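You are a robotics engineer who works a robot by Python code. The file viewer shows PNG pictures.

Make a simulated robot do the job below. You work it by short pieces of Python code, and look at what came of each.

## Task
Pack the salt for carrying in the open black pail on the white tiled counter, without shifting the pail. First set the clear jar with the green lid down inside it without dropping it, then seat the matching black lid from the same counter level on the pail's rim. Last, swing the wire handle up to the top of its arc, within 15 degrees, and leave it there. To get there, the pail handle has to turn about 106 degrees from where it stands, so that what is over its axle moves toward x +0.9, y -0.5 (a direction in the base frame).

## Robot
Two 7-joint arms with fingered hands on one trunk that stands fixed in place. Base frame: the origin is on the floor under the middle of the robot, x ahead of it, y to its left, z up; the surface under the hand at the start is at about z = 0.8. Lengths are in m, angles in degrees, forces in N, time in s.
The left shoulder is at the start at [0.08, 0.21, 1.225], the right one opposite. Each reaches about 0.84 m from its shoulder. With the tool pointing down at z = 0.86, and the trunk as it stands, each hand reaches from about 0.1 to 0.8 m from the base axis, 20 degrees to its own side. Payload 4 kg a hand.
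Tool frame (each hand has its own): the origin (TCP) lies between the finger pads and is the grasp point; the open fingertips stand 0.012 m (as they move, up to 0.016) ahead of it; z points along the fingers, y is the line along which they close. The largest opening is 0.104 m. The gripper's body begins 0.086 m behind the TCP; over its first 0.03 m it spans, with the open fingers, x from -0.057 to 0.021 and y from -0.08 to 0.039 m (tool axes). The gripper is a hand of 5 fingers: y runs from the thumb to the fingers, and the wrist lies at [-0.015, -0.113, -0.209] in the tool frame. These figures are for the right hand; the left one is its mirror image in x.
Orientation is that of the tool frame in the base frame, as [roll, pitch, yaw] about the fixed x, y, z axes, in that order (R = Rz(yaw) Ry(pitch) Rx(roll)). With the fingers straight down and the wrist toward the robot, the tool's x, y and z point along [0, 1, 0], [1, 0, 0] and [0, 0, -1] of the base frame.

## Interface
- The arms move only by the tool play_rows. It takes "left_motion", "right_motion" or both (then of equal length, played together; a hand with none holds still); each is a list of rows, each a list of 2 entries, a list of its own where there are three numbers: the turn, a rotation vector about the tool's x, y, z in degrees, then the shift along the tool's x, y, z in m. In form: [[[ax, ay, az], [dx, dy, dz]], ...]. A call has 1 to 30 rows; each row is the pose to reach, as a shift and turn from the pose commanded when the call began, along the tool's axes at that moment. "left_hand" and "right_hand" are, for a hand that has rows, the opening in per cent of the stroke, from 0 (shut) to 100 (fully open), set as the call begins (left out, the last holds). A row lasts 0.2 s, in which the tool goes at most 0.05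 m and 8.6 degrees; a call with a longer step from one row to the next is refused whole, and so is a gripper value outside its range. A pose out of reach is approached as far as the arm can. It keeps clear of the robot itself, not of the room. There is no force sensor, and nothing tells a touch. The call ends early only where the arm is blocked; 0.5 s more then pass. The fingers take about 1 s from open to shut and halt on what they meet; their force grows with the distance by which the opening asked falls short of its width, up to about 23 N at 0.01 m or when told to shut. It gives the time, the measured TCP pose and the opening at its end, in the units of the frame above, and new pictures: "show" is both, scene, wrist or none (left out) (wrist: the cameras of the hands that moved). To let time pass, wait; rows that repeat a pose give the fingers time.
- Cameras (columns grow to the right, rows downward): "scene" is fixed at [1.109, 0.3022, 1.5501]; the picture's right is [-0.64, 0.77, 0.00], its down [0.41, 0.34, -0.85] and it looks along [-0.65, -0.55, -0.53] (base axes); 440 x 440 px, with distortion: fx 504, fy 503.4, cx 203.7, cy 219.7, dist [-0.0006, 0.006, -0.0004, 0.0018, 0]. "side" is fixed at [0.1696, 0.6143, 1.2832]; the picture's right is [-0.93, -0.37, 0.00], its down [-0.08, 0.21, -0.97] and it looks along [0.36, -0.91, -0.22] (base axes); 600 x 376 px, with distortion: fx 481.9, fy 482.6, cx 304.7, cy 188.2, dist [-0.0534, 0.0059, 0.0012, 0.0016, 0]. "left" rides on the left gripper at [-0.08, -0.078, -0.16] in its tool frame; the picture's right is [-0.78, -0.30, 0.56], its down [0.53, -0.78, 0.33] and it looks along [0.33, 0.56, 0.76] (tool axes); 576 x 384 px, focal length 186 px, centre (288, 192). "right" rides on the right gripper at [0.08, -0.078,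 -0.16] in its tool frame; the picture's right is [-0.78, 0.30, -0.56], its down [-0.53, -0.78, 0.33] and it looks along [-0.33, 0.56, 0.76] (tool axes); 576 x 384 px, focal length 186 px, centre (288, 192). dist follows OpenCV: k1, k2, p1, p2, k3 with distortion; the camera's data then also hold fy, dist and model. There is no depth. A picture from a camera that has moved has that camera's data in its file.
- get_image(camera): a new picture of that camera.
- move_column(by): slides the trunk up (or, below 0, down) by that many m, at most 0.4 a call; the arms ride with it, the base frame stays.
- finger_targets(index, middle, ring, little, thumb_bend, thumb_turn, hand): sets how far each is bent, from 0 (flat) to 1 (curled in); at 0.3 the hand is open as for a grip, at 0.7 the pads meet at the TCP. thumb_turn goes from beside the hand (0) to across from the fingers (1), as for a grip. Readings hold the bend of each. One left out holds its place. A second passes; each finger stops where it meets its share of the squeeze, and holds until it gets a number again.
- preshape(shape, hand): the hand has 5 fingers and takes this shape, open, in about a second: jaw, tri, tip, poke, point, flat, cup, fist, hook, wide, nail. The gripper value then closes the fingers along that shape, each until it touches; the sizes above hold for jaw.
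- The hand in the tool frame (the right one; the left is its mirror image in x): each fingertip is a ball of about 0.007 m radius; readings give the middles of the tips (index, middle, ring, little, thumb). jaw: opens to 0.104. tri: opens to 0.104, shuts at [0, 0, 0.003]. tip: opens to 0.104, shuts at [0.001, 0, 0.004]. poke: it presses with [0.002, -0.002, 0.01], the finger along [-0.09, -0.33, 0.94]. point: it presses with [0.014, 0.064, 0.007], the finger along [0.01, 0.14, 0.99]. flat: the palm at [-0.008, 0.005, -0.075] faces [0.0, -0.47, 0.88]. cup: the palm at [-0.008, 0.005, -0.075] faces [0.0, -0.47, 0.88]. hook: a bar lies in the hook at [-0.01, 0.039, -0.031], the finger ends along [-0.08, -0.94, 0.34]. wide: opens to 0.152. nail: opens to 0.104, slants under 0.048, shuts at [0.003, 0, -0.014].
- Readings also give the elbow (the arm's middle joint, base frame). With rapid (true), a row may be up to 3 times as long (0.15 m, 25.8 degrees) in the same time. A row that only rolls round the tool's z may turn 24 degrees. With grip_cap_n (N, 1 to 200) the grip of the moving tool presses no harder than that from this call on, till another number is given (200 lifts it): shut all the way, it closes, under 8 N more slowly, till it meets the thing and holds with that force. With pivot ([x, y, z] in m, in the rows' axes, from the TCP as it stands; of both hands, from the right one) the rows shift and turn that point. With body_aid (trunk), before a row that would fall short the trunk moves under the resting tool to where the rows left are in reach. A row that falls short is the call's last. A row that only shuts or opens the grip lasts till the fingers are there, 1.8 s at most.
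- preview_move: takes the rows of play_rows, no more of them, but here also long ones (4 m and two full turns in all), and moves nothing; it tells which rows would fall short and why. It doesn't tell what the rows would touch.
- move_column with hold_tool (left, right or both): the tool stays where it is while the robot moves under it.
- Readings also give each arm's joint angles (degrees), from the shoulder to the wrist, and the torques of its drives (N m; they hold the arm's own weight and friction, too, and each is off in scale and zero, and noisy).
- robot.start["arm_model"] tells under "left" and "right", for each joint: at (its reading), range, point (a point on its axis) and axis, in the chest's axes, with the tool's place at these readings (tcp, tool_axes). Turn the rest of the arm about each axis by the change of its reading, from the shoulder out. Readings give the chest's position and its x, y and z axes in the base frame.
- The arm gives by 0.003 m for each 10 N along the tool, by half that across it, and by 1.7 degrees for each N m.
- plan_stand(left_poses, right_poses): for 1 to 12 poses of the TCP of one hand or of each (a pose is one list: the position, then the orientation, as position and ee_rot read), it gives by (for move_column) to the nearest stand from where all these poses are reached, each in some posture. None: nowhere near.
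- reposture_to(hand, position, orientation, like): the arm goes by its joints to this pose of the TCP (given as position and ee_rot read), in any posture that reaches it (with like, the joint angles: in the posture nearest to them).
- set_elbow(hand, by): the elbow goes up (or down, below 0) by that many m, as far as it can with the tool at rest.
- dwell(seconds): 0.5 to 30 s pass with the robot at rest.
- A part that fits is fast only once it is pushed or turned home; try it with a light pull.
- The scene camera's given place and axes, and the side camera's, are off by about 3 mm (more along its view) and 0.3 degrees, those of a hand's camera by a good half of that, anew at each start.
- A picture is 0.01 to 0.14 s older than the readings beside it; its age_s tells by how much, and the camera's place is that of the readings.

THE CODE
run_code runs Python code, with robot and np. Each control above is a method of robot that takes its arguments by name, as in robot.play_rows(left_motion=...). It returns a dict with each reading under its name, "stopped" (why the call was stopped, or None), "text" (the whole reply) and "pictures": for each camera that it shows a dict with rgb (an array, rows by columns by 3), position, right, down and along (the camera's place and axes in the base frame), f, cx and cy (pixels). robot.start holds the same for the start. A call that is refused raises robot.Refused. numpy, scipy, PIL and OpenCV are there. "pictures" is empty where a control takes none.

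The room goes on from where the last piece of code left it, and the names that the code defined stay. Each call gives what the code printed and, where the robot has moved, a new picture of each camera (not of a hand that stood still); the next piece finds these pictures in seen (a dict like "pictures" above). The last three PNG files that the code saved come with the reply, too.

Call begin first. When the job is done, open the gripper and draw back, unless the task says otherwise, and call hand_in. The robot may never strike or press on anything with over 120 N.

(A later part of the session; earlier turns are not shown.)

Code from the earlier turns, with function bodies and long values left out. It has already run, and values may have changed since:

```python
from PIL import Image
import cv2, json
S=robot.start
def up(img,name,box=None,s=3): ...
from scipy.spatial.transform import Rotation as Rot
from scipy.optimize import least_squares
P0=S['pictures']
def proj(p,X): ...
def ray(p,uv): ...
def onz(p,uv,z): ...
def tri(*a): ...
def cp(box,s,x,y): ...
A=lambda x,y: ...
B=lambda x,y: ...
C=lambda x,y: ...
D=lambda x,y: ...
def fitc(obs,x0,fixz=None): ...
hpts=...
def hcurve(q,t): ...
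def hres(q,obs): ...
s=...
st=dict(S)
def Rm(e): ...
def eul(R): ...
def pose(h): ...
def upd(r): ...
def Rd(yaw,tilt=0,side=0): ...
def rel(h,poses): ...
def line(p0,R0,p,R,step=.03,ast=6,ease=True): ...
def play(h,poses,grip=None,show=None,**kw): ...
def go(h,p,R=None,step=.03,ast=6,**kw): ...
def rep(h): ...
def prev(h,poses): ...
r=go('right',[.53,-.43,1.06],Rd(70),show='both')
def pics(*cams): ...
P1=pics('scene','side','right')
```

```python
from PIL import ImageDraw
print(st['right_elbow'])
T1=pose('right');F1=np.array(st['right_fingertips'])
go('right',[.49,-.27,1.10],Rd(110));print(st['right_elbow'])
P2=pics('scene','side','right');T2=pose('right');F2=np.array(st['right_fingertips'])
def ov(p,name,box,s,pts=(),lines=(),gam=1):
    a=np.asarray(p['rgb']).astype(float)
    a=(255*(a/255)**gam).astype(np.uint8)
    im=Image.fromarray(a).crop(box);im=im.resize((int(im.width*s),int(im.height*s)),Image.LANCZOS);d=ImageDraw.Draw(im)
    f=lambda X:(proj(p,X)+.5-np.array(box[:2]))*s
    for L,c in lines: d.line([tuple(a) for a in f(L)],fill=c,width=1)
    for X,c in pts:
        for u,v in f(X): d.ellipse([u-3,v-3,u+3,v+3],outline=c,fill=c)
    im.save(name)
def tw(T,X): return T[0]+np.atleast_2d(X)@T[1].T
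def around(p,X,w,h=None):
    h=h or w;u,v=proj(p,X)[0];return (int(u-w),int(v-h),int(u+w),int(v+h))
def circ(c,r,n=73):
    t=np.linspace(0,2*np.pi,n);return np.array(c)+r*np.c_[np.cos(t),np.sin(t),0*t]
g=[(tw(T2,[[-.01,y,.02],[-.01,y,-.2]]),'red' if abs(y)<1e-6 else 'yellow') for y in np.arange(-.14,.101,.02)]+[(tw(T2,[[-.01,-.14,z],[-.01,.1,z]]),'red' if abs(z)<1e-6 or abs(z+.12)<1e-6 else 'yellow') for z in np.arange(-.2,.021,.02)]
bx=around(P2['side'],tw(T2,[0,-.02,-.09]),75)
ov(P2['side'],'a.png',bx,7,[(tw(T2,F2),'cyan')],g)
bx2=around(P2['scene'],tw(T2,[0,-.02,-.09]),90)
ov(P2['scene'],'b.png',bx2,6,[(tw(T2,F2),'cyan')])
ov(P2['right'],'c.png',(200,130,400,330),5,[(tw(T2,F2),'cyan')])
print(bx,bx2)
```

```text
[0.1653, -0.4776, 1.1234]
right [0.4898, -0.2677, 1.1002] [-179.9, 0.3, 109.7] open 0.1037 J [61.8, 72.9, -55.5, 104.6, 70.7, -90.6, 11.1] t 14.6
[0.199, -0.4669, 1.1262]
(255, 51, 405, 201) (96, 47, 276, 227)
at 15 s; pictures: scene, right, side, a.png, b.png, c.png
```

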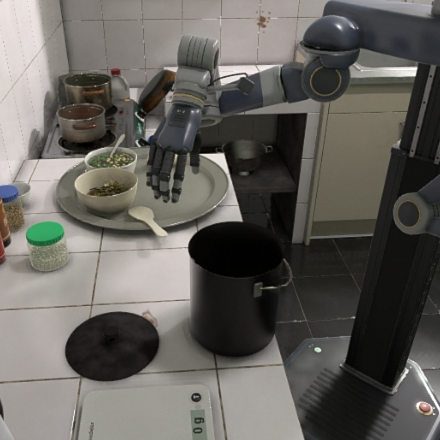

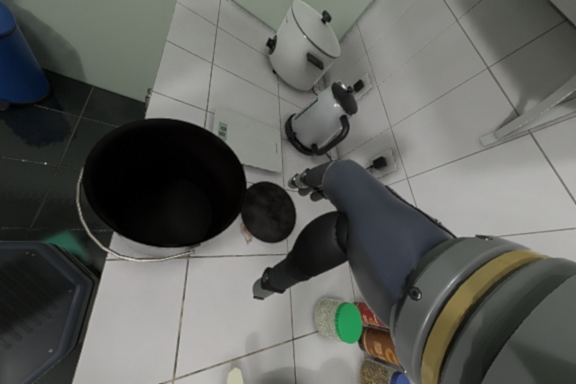

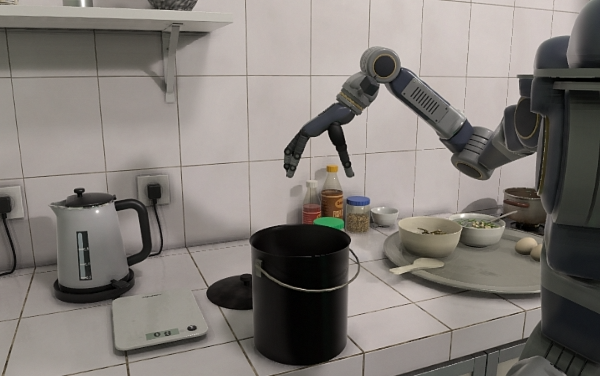

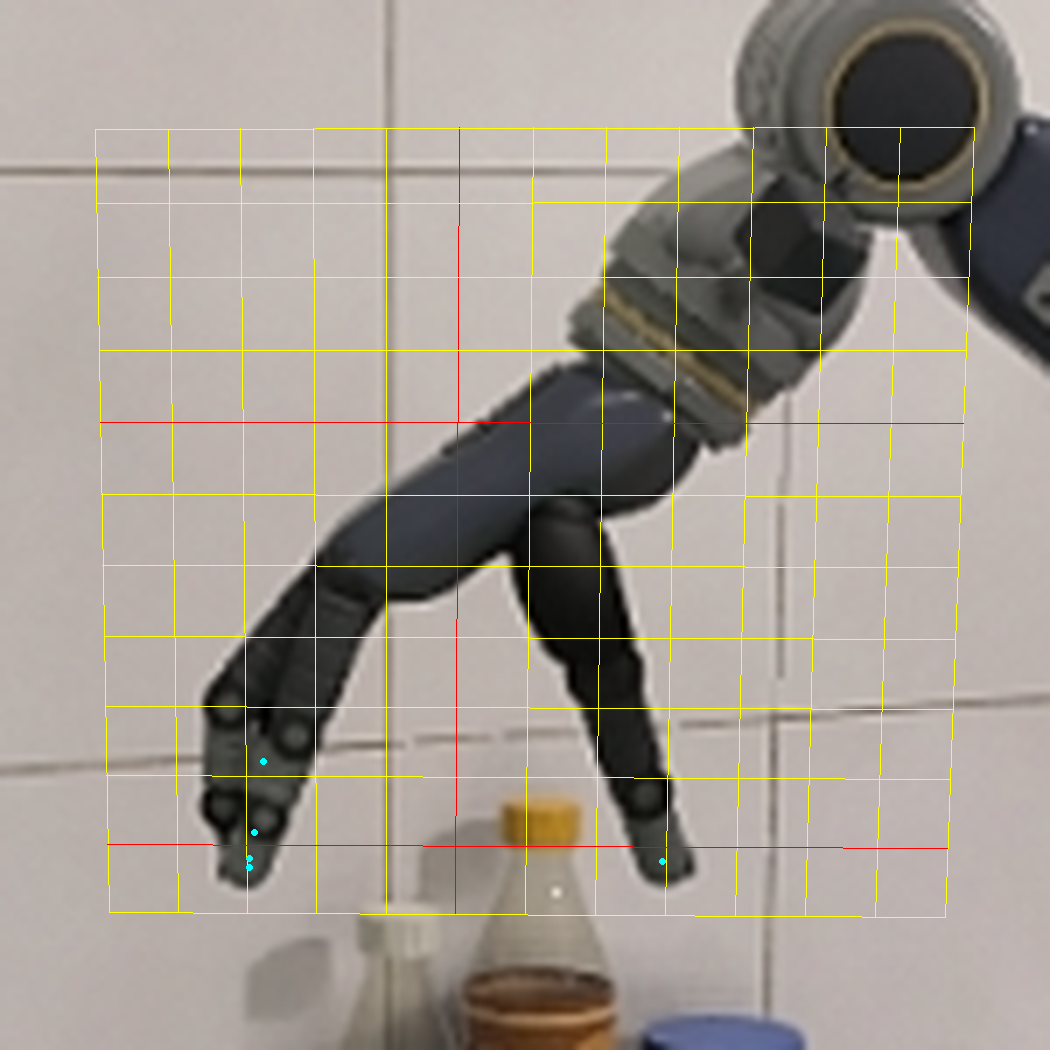

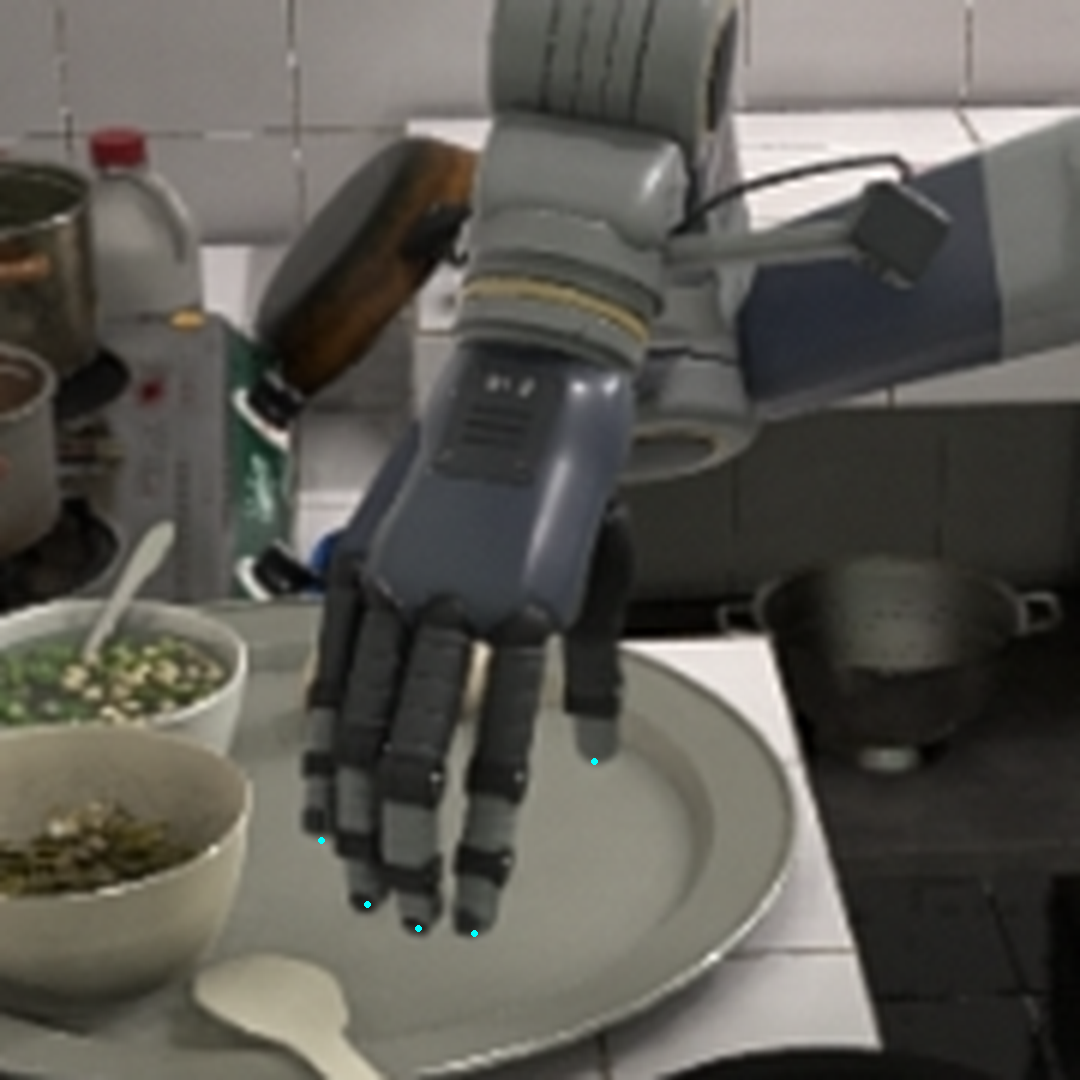

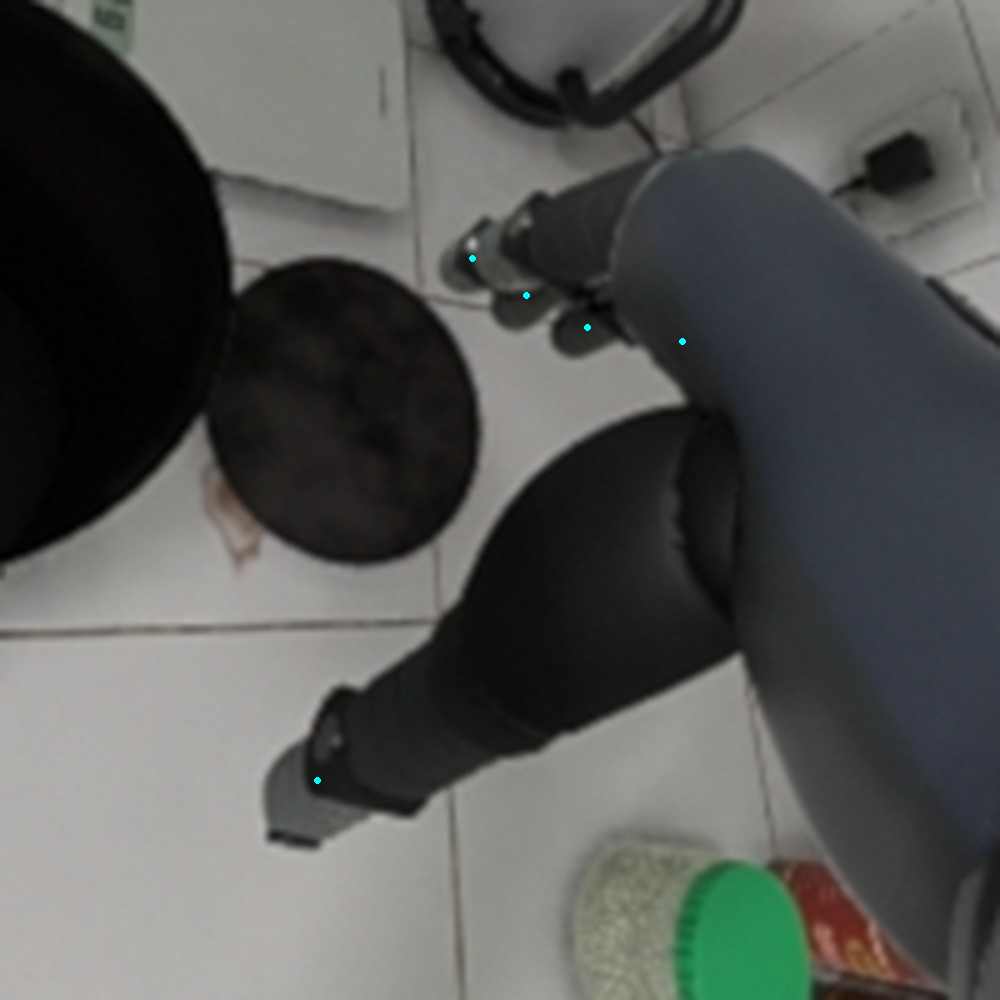

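```python
go('right',[.558,-.228,1.10],Rd(90));P3=pics('right')
go('right',[.66,-.33,1.0],Rd(75));P4=pics('right','scene','side');T4=pose('right');F4=np.array(st['right_fingertips']);print(st['right_elbow'])
ov(P3['right'],'a.png',(20,140,300,384),4,lines=[(circ([.48,-.148,1.002],.09),'red')],gam=.5)
ov(P4['right'],'b.png',(120,140,340,340),5,gam=.5)
```

```text
right [0.5601, -0.2278, 1.1003] [179.9, -0.3, 90.1] open 0.1037 J [46.6, 79.0, -60.4, 95.2, 56.1, -90.8, 36.3] t 16.3
right [0.6602, -0.332, 0.9994] [179.8, 0.2, 75.0] open 0.1037 J [43.3, 72.5, -65.6, 67.9, 43.7, -72.9, 32.9] t 18.2
[0.2755, -0.4174, 1.1271]
at 18 s; pictures: scene, right, side, a.png, b.png
```

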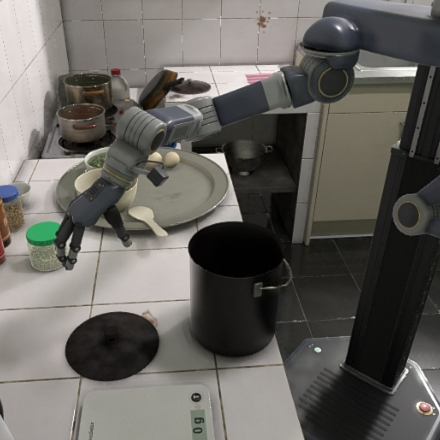

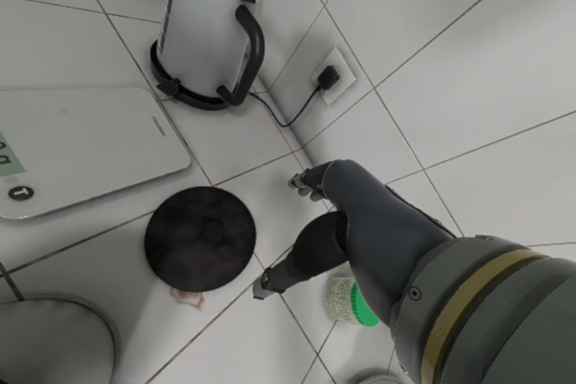

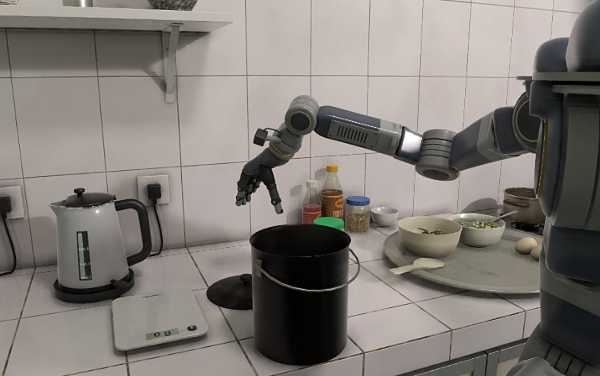

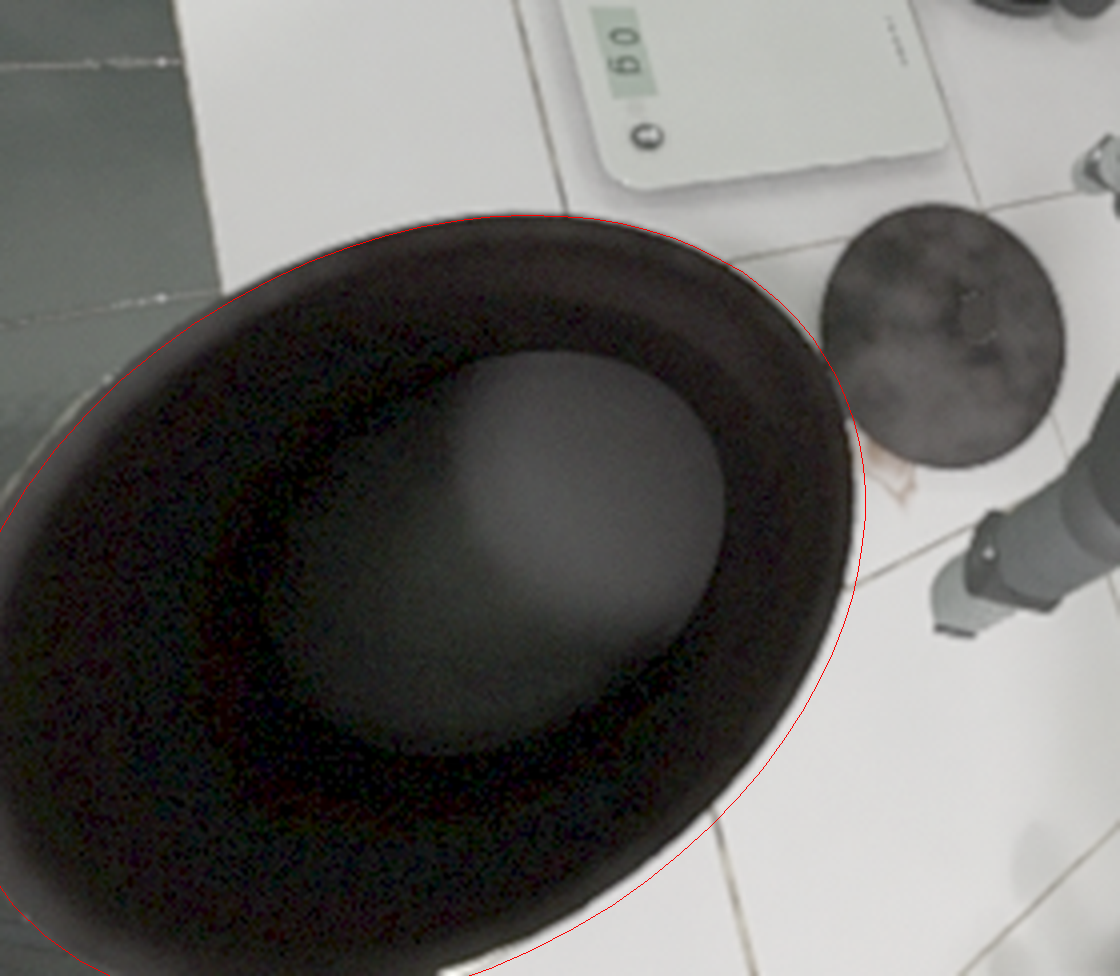

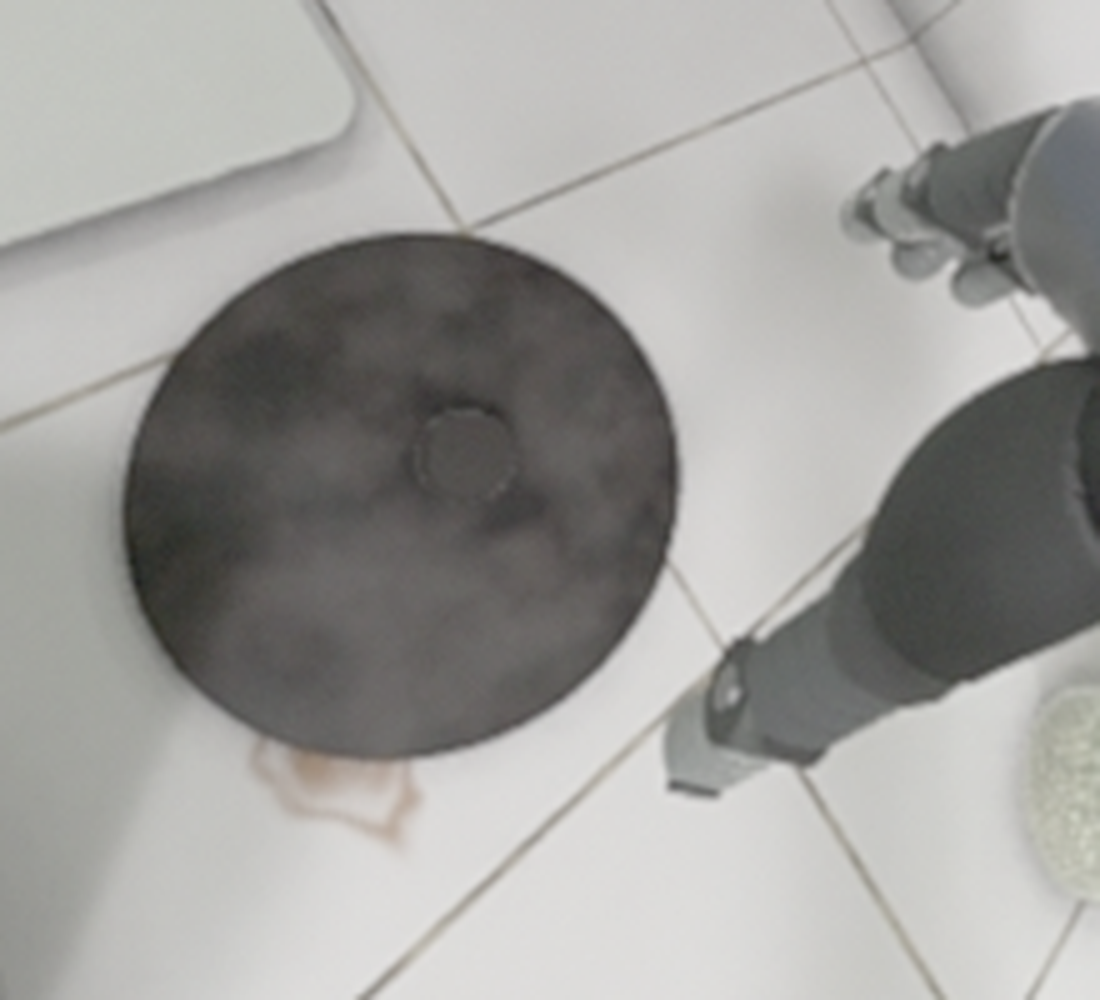

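```python
go('right',[.60,-.50,1.03],Rd(65));P5=pics('right')
go('right',[.582,-.618,1.0],Rd(62,5));P6=pics('right','scene','side');T6=pose('right');F6=np.array(st['right_fingertips']);print(st['right_elbow'])
ov(P6['right'],'a.png',(130,170,330,370),5,lines=[(circ([.585,-.622,.891],.043),'red')])
ov(P6['scene'],'b.png',(0,120,160,280),6,pts=[(tw(T6,F6),'cyan')],lines=[(circ([.585,-.622,.891],.043),'red')])
ov(P6['side'],'c.png',(270,130,400,250),8,pts=[(tw(T6,F6),'cyan')],lines=[(circ([.585,-.622,.891],.043),'red')])
```

```text
right [0.5998, -0.4995, 1.0306] [-179.9, -0.3, 65.1] open 0.1037 J [60.6, 74.6, -61.1, 66.1, 49.6, -73.9, 21.7] t 20.5
right [0.583, -0.6176, 1.0009] [-175.3, 0.2, 62.0] open 0.1037 J [58.5, 78.7, -57.4, 38.3, 56.0, -67.7, 1.7] t 22.4
[0.22, -0.4693, 1.157]
at 22 s; pictures: scene, right, side, a.png, b.png, c.png
```

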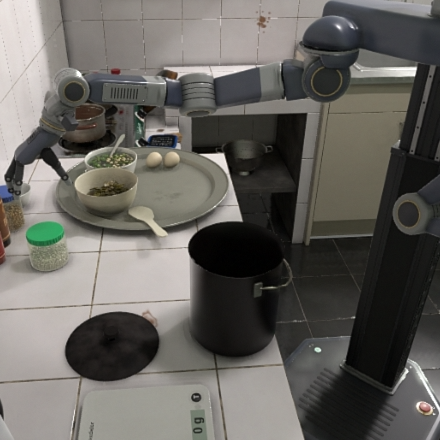

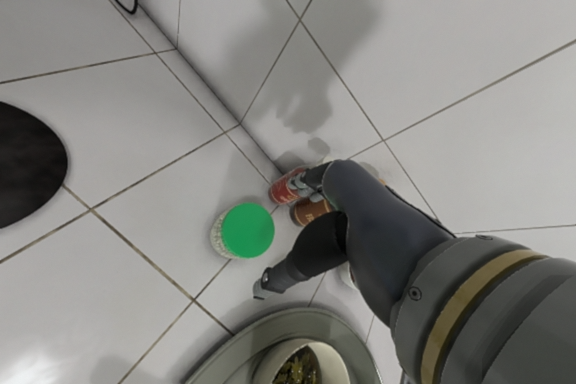

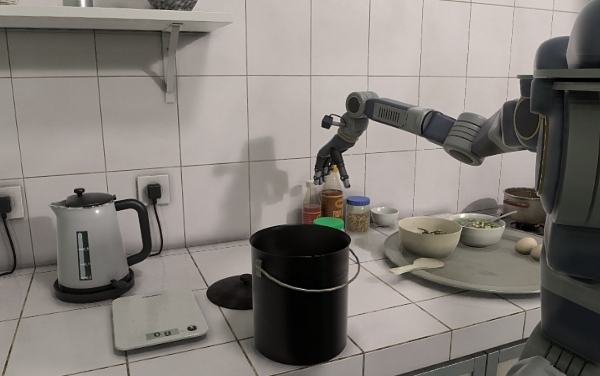

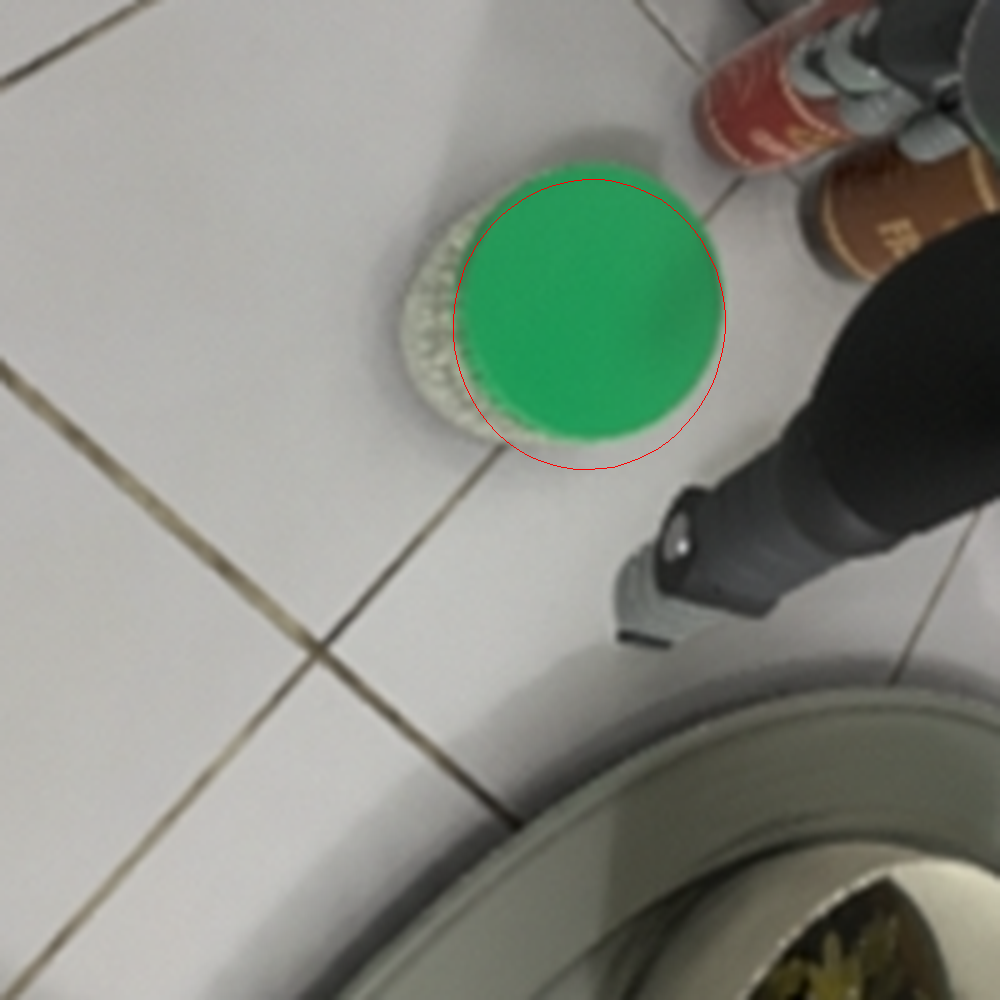

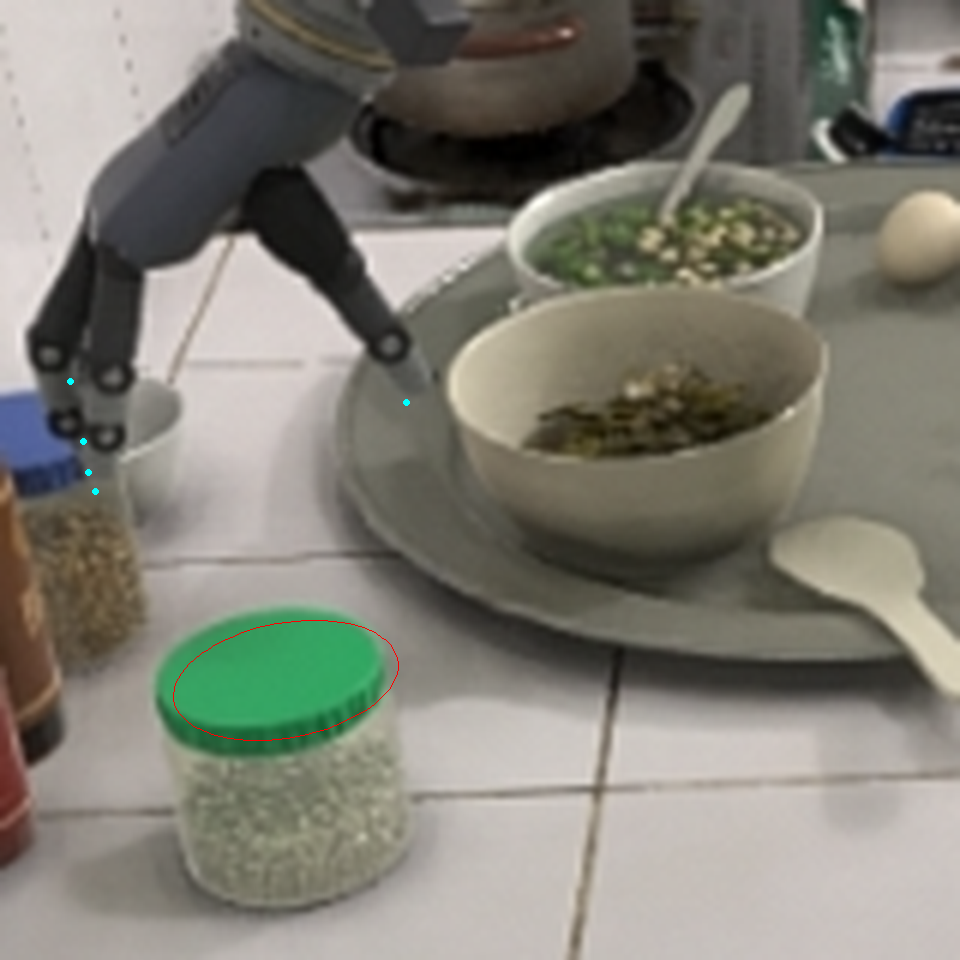

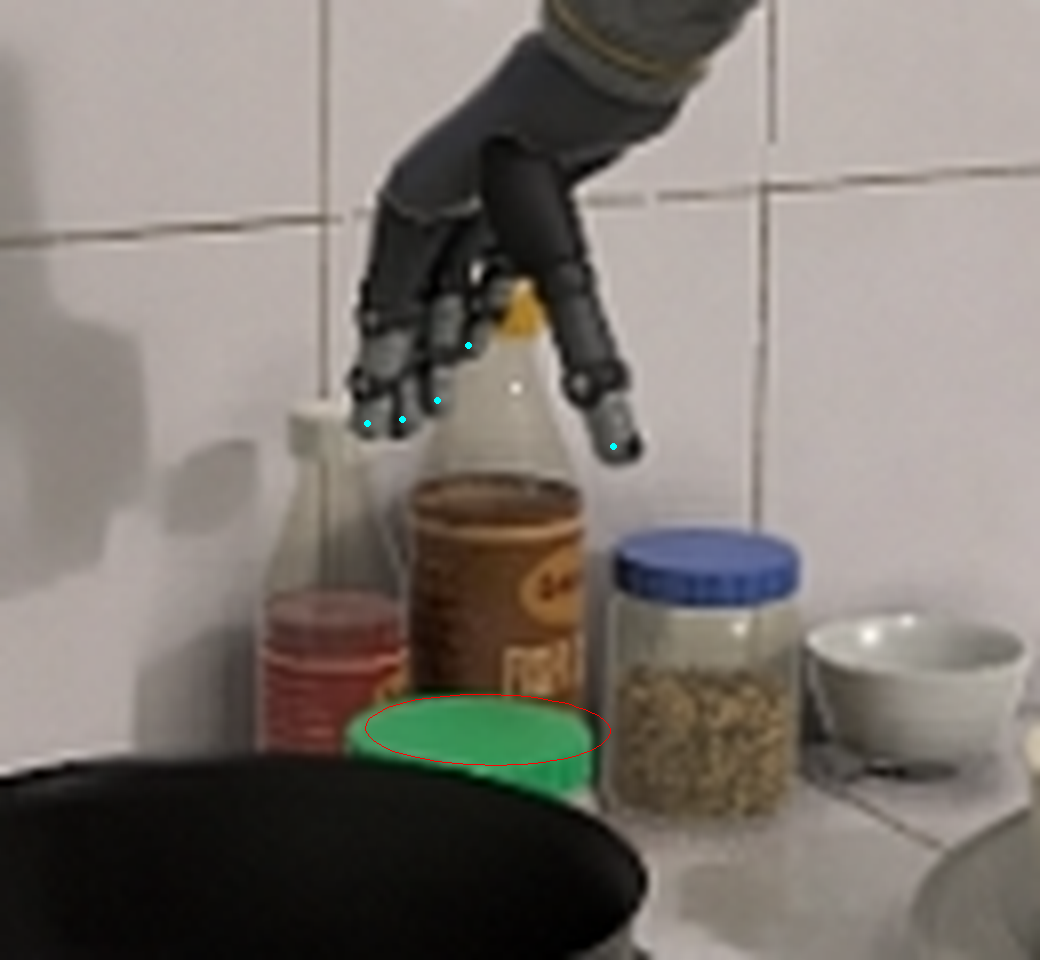

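```python
from scipy.ndimage import map_coordinates, gaussian_filter1d
views=[('scene',P0['scene']),('side',P0['side']),('left',P0['left']),('right',P0['right'])]+[('right',P['right']) for P in (P1,P2,P3,P4,P5,P6)]
cams=['scene','side','left','right']
def adj(p,d,e=None):
    M=np.stack([p['right'],p['down'],p['along']],1);U,_,V=np.linalg.svd(M);M=U@V
    if e is not None: d=d+e
    q=dict(p);q['position']=p['position']+M@d[:3];M=M@Rot.from_rotvec(d[3:]).as_matrix()
    q['right'],q['down'],q['along']=M.T;return q
def gray(p): return np.asarray(p['rgb']).astype(float).mean(2)
def prof(G,uv,n,w):
    s=np.arange(-w,w+.01,.25);P=uv+s[:,None]*n
    if P[:,0].min()<1 or P[:,1].min()<1 or P[:,0].max()>G.shape[1]-2 or P[:,1].max()>G.shape[0]-2: return s,None
    return s,map_coordinates(G,[P[:,1],P[:,0]],order=1)
def gridpt(g,i,j):
    a=np.array([np.cos(g[3]),np.sin(g[3]),0]);b=np.array([np.sin(g[3]),-np.cos(g[3]),0])
    return g[:3]+g[4]*(np.asarray(i)[...,None]*a+np.asarray(j)[...,None]*b)
g0=np.array([.627,-.421,.803,np.radians(45),.2])
def nrm(p,X,X2):
    a=proj(p,X)[0];b=proj(p,X2)[0];t=(b-a)/np.linalg.norm(b-a);return a,np.array([t[1],-t[0]])
def findlines(p,g,w=6):
    G=gray(p);out=[]
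    c=[(i,j,0,1) for i in (-1,0,1,2) for j in np.arange(-1.3,1.3,.1)+.05]+[(i,j,1,0) for j in (-1,0,1) for i in np.arange(-1.3,2.5,.1)+.05]
    for i,j,di,dj in c:
        X=gridpt(g,i,j)
        if (X-p['position'])@p['along']<.1: continue
        uv,n=nrm(p,X,gridpt(g,i+.01*di,j+.01*dj));s,v=prof(G,uv,n,w+3)
        if v is None: continue
        v=gaussian_filter1d(v,1.5);k=np.argmin(v)
        if abs(s[k])>w: continue
        l,r_=v[max(k-12,0)],v[min(k+12,len(v)-1)]
        if min(l,r_)<110 or abs(l-r_)>12 or min(l,r_)-v[k]<18 or abs(v[0]-v[-1])>15: continue
        ww=np.clip((l+r_)/2-v[k-10:k+11]-4,0,None);out.append((i,j,di,dj,uv+n*(ww@s[k-10:k+11])/ww.sum(),n))
    return out
def findedge(p,c,G=None,w=5,minc=50,inmax=70,outmin=100,N=72):
    G=gray(p) if G is None else G;out=[]
    for t in np.linspace(0,2*np.pi,N,endpoint=False):
        X=c[:3]+c[3]*np.array([np.cos(t),np.sin(t),0]);X2=c[:3]+c[3]*np.array([np.cos(t+.01),np.sin(t+.01),0])
        if (X-p['position'])@p['along']<.05: continue
        uv,n=nrm(p,X,X2)
        if n@(proj(p,c[:3]+(X-c[:3])*1.02)[0]-uv)<0:n=-n
        s,v=prof(G,uv,n,w+3)
        if v is None: continue
        d=gaussian_filter1d(v,2,order=1);k=np.argmax(d)
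        if abs(s[k])>w or v[min(k+10,len(v)-1)]-v[max(k-10,0)]<minc or v[max(k-10,0)]>inmax or v[min(k+10,len(v)-1)]<outmin: continue
        ww=np.clip(d[k-6:k+7],0,None);out.append((t,uv+n*(ww@s[k-6:k+7])/ww.sum(),n))
    return out
def green(p):
    a=np.asarray(p['rgb']).astype(float);return -(a[...,1]-a[...,0])
C0={'rim':np.array([.479,-.147,1.0,.089]),'lid':np.array([.677,-.297,.807,.091])}
def unpack(x):
    return x[:5],{'rim':x[5:9],'lid':x[9:13]},{c:x[13+6*i:19+6*i] for i,c in enumerate(cams)},x[37:].reshape(-1,6)
x=np.r_[g0,C0['rim'],C0['lid'],np.zeros(24),np.zeros(6*len(views))]
for it,w in enumerate([6,3,2]):
    g,Cc,Dc,E=unpack(x);obs=[]
    for k,(c,p) in enumerate(views):
        q=adj(p,Dc[c],E[k]);obs.append((findlines(q,g,w),{n:findedge(q,Cc[n],w=w) for n in Cc}))
    def res(x):
        g,Cc,Dc,E=unpack(x);r=[]
        for k,(c,p) in enumerate(views):
            q=adj(p,Dc[c],E[k]);L,Ed=obs[k]
            if L:
                uv=proj(q,gridpt(g,[l[0] for l in L],[l[1] for l in L]));r.append(((uv-np.array([l[4] for l in L]))*np.array([l[5] for l in L])).sum(1)/.5)
            for n,e in Ed.items():
                if e:
                    t=np.array([a[0] for a in e]);uv=proj(q,Cc[n][:3]+Cc[n][3]*np.c_[np.cos(t),np.sin(t),0*t]);r.append(((uv-np.array([a[1] for a in e]))*np.array([a[2] for a in e])).sum(1)/.7)
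        return np.concatenate(r)
    def full(x):
        g,Cc,Dc,E=unpack(x);r=res(x);r=np.sign(r)*np.sqrt(np.log1p(r*r))
        pr=[Dc[c]/(np.r_[.003,.003,.005,[.006]*3]*(1 if c in('scene','side') else .6)) for c in cams]+[E[k]/(np.r_[[.0005]*3,[.0015]*3]*(.01 if c in('scene','side') else 1)) for k,(c,p) in enumerate(views)]
        return np.r_[r,np.concatenate(pr)]
    x=least_squares(full,x,x_scale=.001,max_nfev=30).x
    g,Cc,Dc,E=unpack(x);print(g,np.degrees(g[3]),Cc,np.median(abs(res(x))),[(len(o[0]),len(o[1]['rim']),len(o[1]['lid'])) for o in obs])
print(Dc);print(E)
```

```text
[ 0.6298 -0.4209  0.8003  0.7873  0.1998] 45.11065054910922 {'rim': array([ 0.4811, -0.1459,  1.0019,  0.0903]), 'lid': array([ 0.678 , -0.2968,  0.8029,  0.0922])} 0.17890169825925162 [(40, 26, 64), (20, 29, 34), (40, 25, 58), (53, 29, 62), (53, 0, 59), (23, 40, 60), (19, 36, 60), (32, 0, 62), (55, 0, 50), (49, 0, 23)]
[ 0.6296 -0.421   0.8001  0.7869  0.1999] 45.08648286320177 {'rim': array([ 0.481 , -0.1459,  1.0016,  0.0904]), 'lid': array([ 0.6778, -0.2968,  0.8025,  0.0923])} 0.1772622393685017 [(52, 27, 65), (22, 28, 34), (41, 25, 58), (56, 29, 61), (58, 0, 59), (32, 42, 59), (23, 38, 59), (41, 0, 62), (58, 0, 51), (49, 0, 25)]
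[ 0.6296 -0.421   0.8001  0.7869  0.1998] 45.08380889657608 {'rim': array([ 0.481 , -0.146 ,  1.0016,  0.0904]), 'lid': array([ 0.6778, -0.2969,  0.8026,  0.0923])} 0.18281844986396523 [(54, 27, 65), (24, 28, 34), (42, 26, 58), (56, 28, 61), (58, 0, 59), (33, 41, 59), (29, 38, 59), (44, 0, 62), (59, 0, 52), (51, 0, 25)]
{'scene': array([-0.0009,  0.0016,  0.0021, -0.0052,  0.0003, -0.0046]), 'side': array([ 0.0025,  0.0001,  0.0027, -0.0011, -0.0013, -0.0029]), 'left': array([ 0.0012,  0.0009,  0.0021, -0.0009,  0.0008,  0.001 ]), 'right': array([ 0.0016, -0.0005, -0.0026,  0.0027,  0.0014,  0.0001])}
[[-0.      0.      0.     -0.      0.     -0.    ]
 [ 0.      0.      0.     -0.     -0.     -0.    ]
 [ 0.0001  0.0001  0.0001 -0.0002  0.0001  0.0002]
 [ 0.0001 -0.0001 -0.      0.0001 -0.0002  0.0013]
 [ 0.0001  0.0001 -0.0005 -0.0001 -0.0009 -0.0002]
 [ 0.0001  0.0001 -0.      0.0002  0.0006 -0.0004]
 [ 0.0002 -0.0002 -0.      0.0008  0.0009 -0.0008]
 [-0.0003 -0.0004 -0.      0.0007 -0.001   0.0006]
 [ 0.     -0.0002  0.0005 -0.0001  0.0015  0.0008]
 [-0.0001  0.0006  0.     -0.0011 -0.0007 -0.0012]]
at 22 s; pictures: none, as the robot has not moved
```

```python
def cal(P,c): return adj(P[c],Dc[c])
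PAIL=Cc['rim'].copy();LID=Cc['lid'].copy()
def gmask(p,X,w=45):
    a=np.asarray(p['rgb']).astype(float);G=a[...,1]-a[...,0]
    u,v=proj(p,X)[0].astype(int);M=np.zeros(G.shape,bool);M[max(v-w,0):v+w,max(u-w,0):u+w]=1
    G=G*M;th=np.percentile(G[G>40],60)/2
    Gb=cv2.resize(G,None,fx=4,fy=4,interpolation=cv2.INTER_LINEAR)
    cs,_=cv2.findContours((Gb>th).astype(np.uint8),cv2.RETR_EXTERNAL,cv2.CHAIN_APPROX_NONE);c=max(cs,key=len)[:,0]
    return (c+.5)/4-.5
jv=[cal(P0,'scene'),cal(P0,'right'),cal(P2,'right'),cal(P6,'right'),cal(P5,'right')]
cont=[gmask(p,[.59,-.625,.885],30 if i==0 else 45) for i,p in enumerate(jv)]
dirs=np.c_[np.cos(np.linspace(0,2*np.pi,24,endpoint=False)),np.sin(np.linspace(0,2*np.pi,24,endpoint=False))]
def capres(q,vs):
    X=np.r_[circ(q[:3],q[3]-.001),circ([q[0],q[1],q[2]-.001],q[3]),circ([q[0],q[1],q[2]-q[4]],q[3])]
    return np.concatenate([(proj(jv[i],X)@dirs.T).max(0)-(cont[i]@dirs.T).max(0) for i in vs])
for vs in ([0,1,2,3],[0,1,2,3,4]):
    s=least_squares(capres,[.59,-.625,.89,.042,.015],args=(vs,),loss='soft_l1',f_scale=.3,x_scale=.001);print(s.x,s.fun.reshape(len(vs),-1).std(1))
    if len(vs)==4: JAR=s.x.copy()
L=[(circ(JAR[:3],JAR[3]),'red'),(circ(JAR[:3]-[0,0,JAR[4]],JAR[3]),'yellow'),(circ([JAR[0],JAR[1],.8],.045),'blue')]
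ov(cal(P0,'scene'),'a.png',(10,205,90,285),12,lines=L)
ov(cal(P2,'right'),'b.png',(295,275,385,365),11,lines=L)
ov(cal(P6,'right'),'c.png',(195,180,295,280),10,lines=L)
```

```text
[ 0.5912 -0.6263  0.8879  0.0415  0.0137] [0.2725 0.1616 0.3791 0.6271]
[ 0.5915 -0.6262  0.8875  0.0415  0.0134] [0.3056 0.1955 0.4577 0.545  8.3253]
at 22 s; pictures: a.png, b.png, c.png
```

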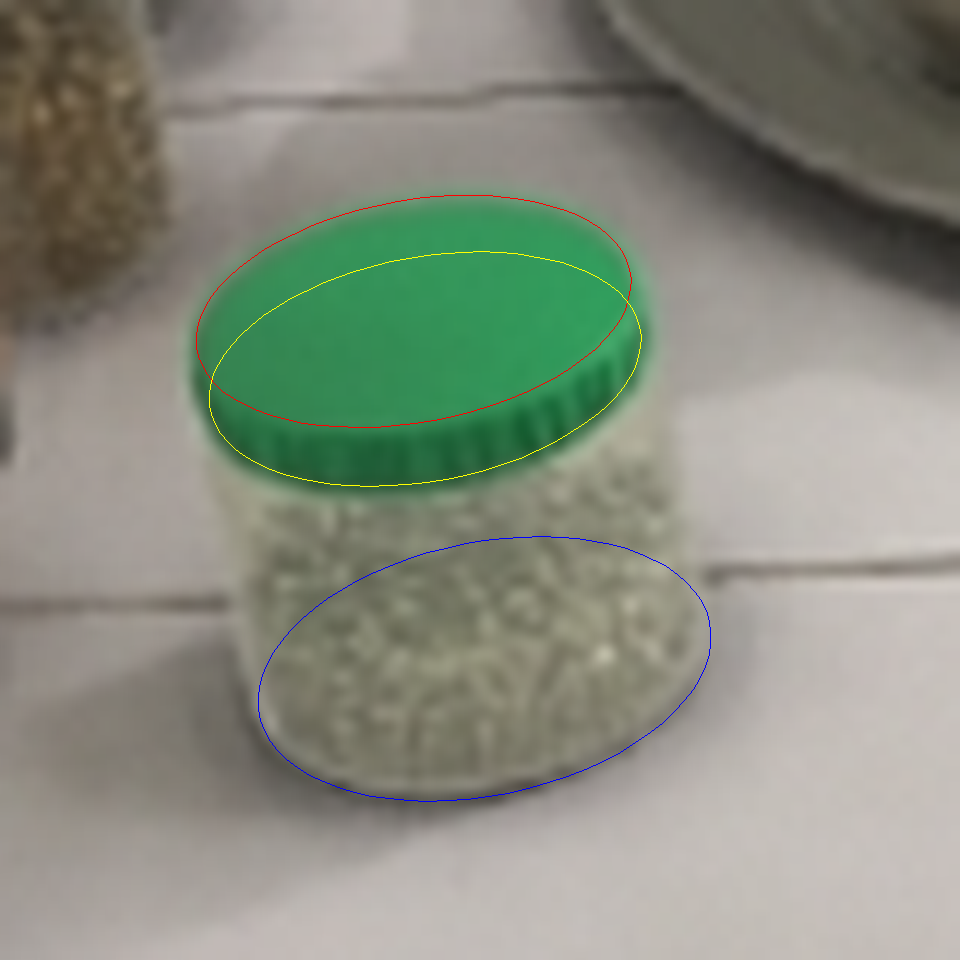

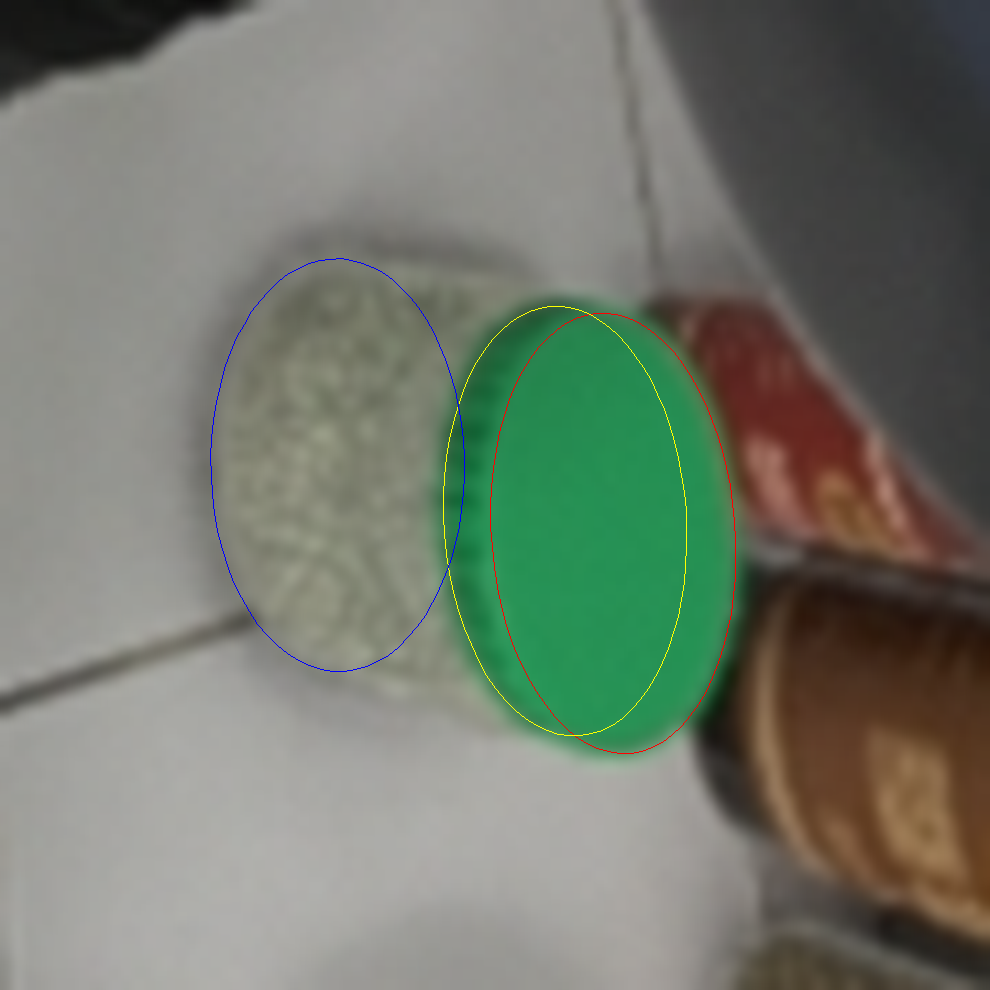

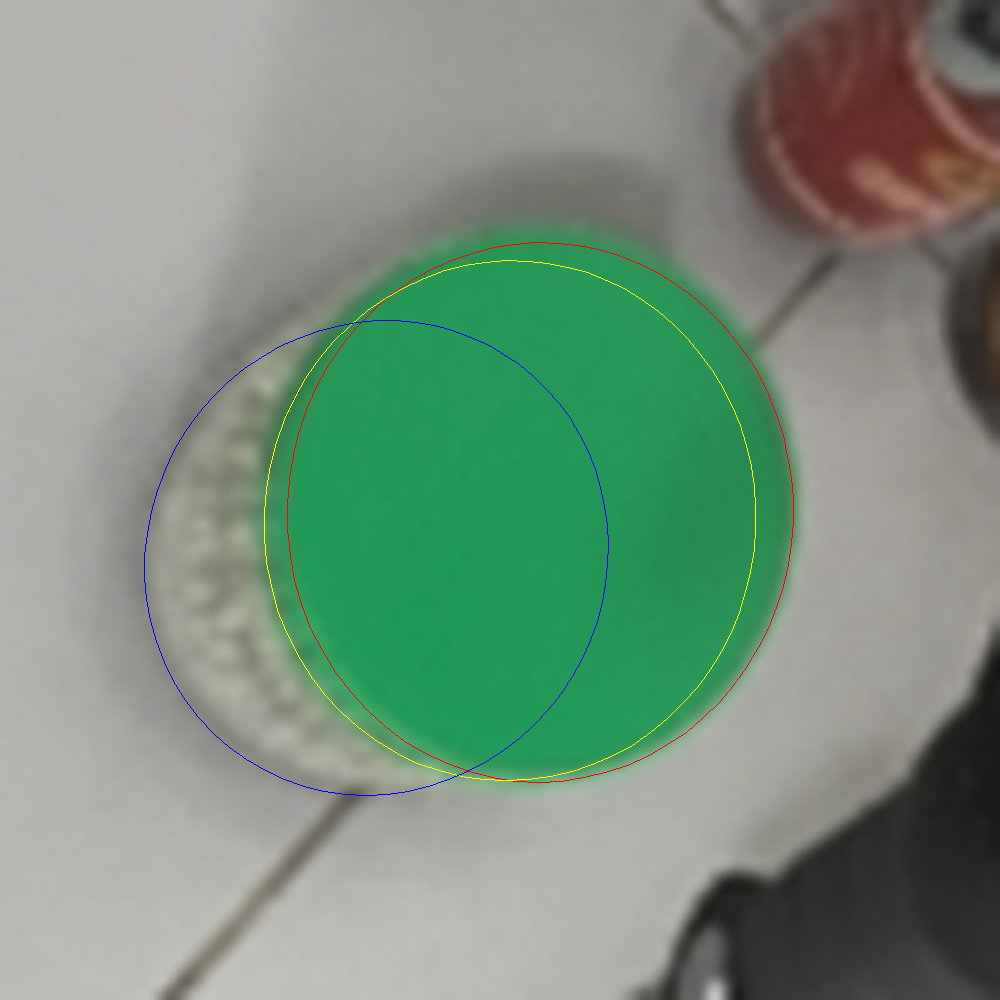

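```python
Rj=Rd(65,3)
pj=np.array([.592,-.627,0])+.006*Rj[:,0]
go('right',[pj[0],pj[1],.93],Rj,step=.02)
go('right',[pj[0],pj[1],.905],Rj,step=.01)
def look(*cams):
    P=pics(*cams);return {c:cal(P,c) for c in P}
def tips(h='right'): return tw(pose(h),np.array(st[h+'_fingertips']))
Q=look('right','scene');print(tips(),st['right_elbow'])
ov(Q['right'],'a.png',(200,140,360,310),6,pts=[(tips(),'cyan')],lines=L[:1])
ov(Q['scene'],'b.png',(0,160,120,280),8,pts=[(tips(),'cyan')],lines=L[:1])
```

```text
right [0.5932, -0.6208, 0.9294] [-176.6, -0.2, 64.6] open 0.1037 J [55.8, 72.8, -56.0, 31.4, 55.8, -57.8, -5.6] t 24.0
right [0.5944, -0.6211, 0.9042] [-176.9, 0.0, 65.2] open 0.1037 J [54.6, 70.9, -55.5, 28.6, 55.7, -54.3, -8.0] t 25.5
[[ 0.6497 -0.6393  0.898 ]
 [ 0.6434 -0.656   0.8968]
 [ 0.636  -0.6711  0.9013]
 [ 0.6292 -0.6843  0.9198]
 [ 0.5413 -0.5965  0.9052]] [0.2275, -0.4482, 1.1182]
at 25 s; pictures: scene, right, side, a.png, b.png
```

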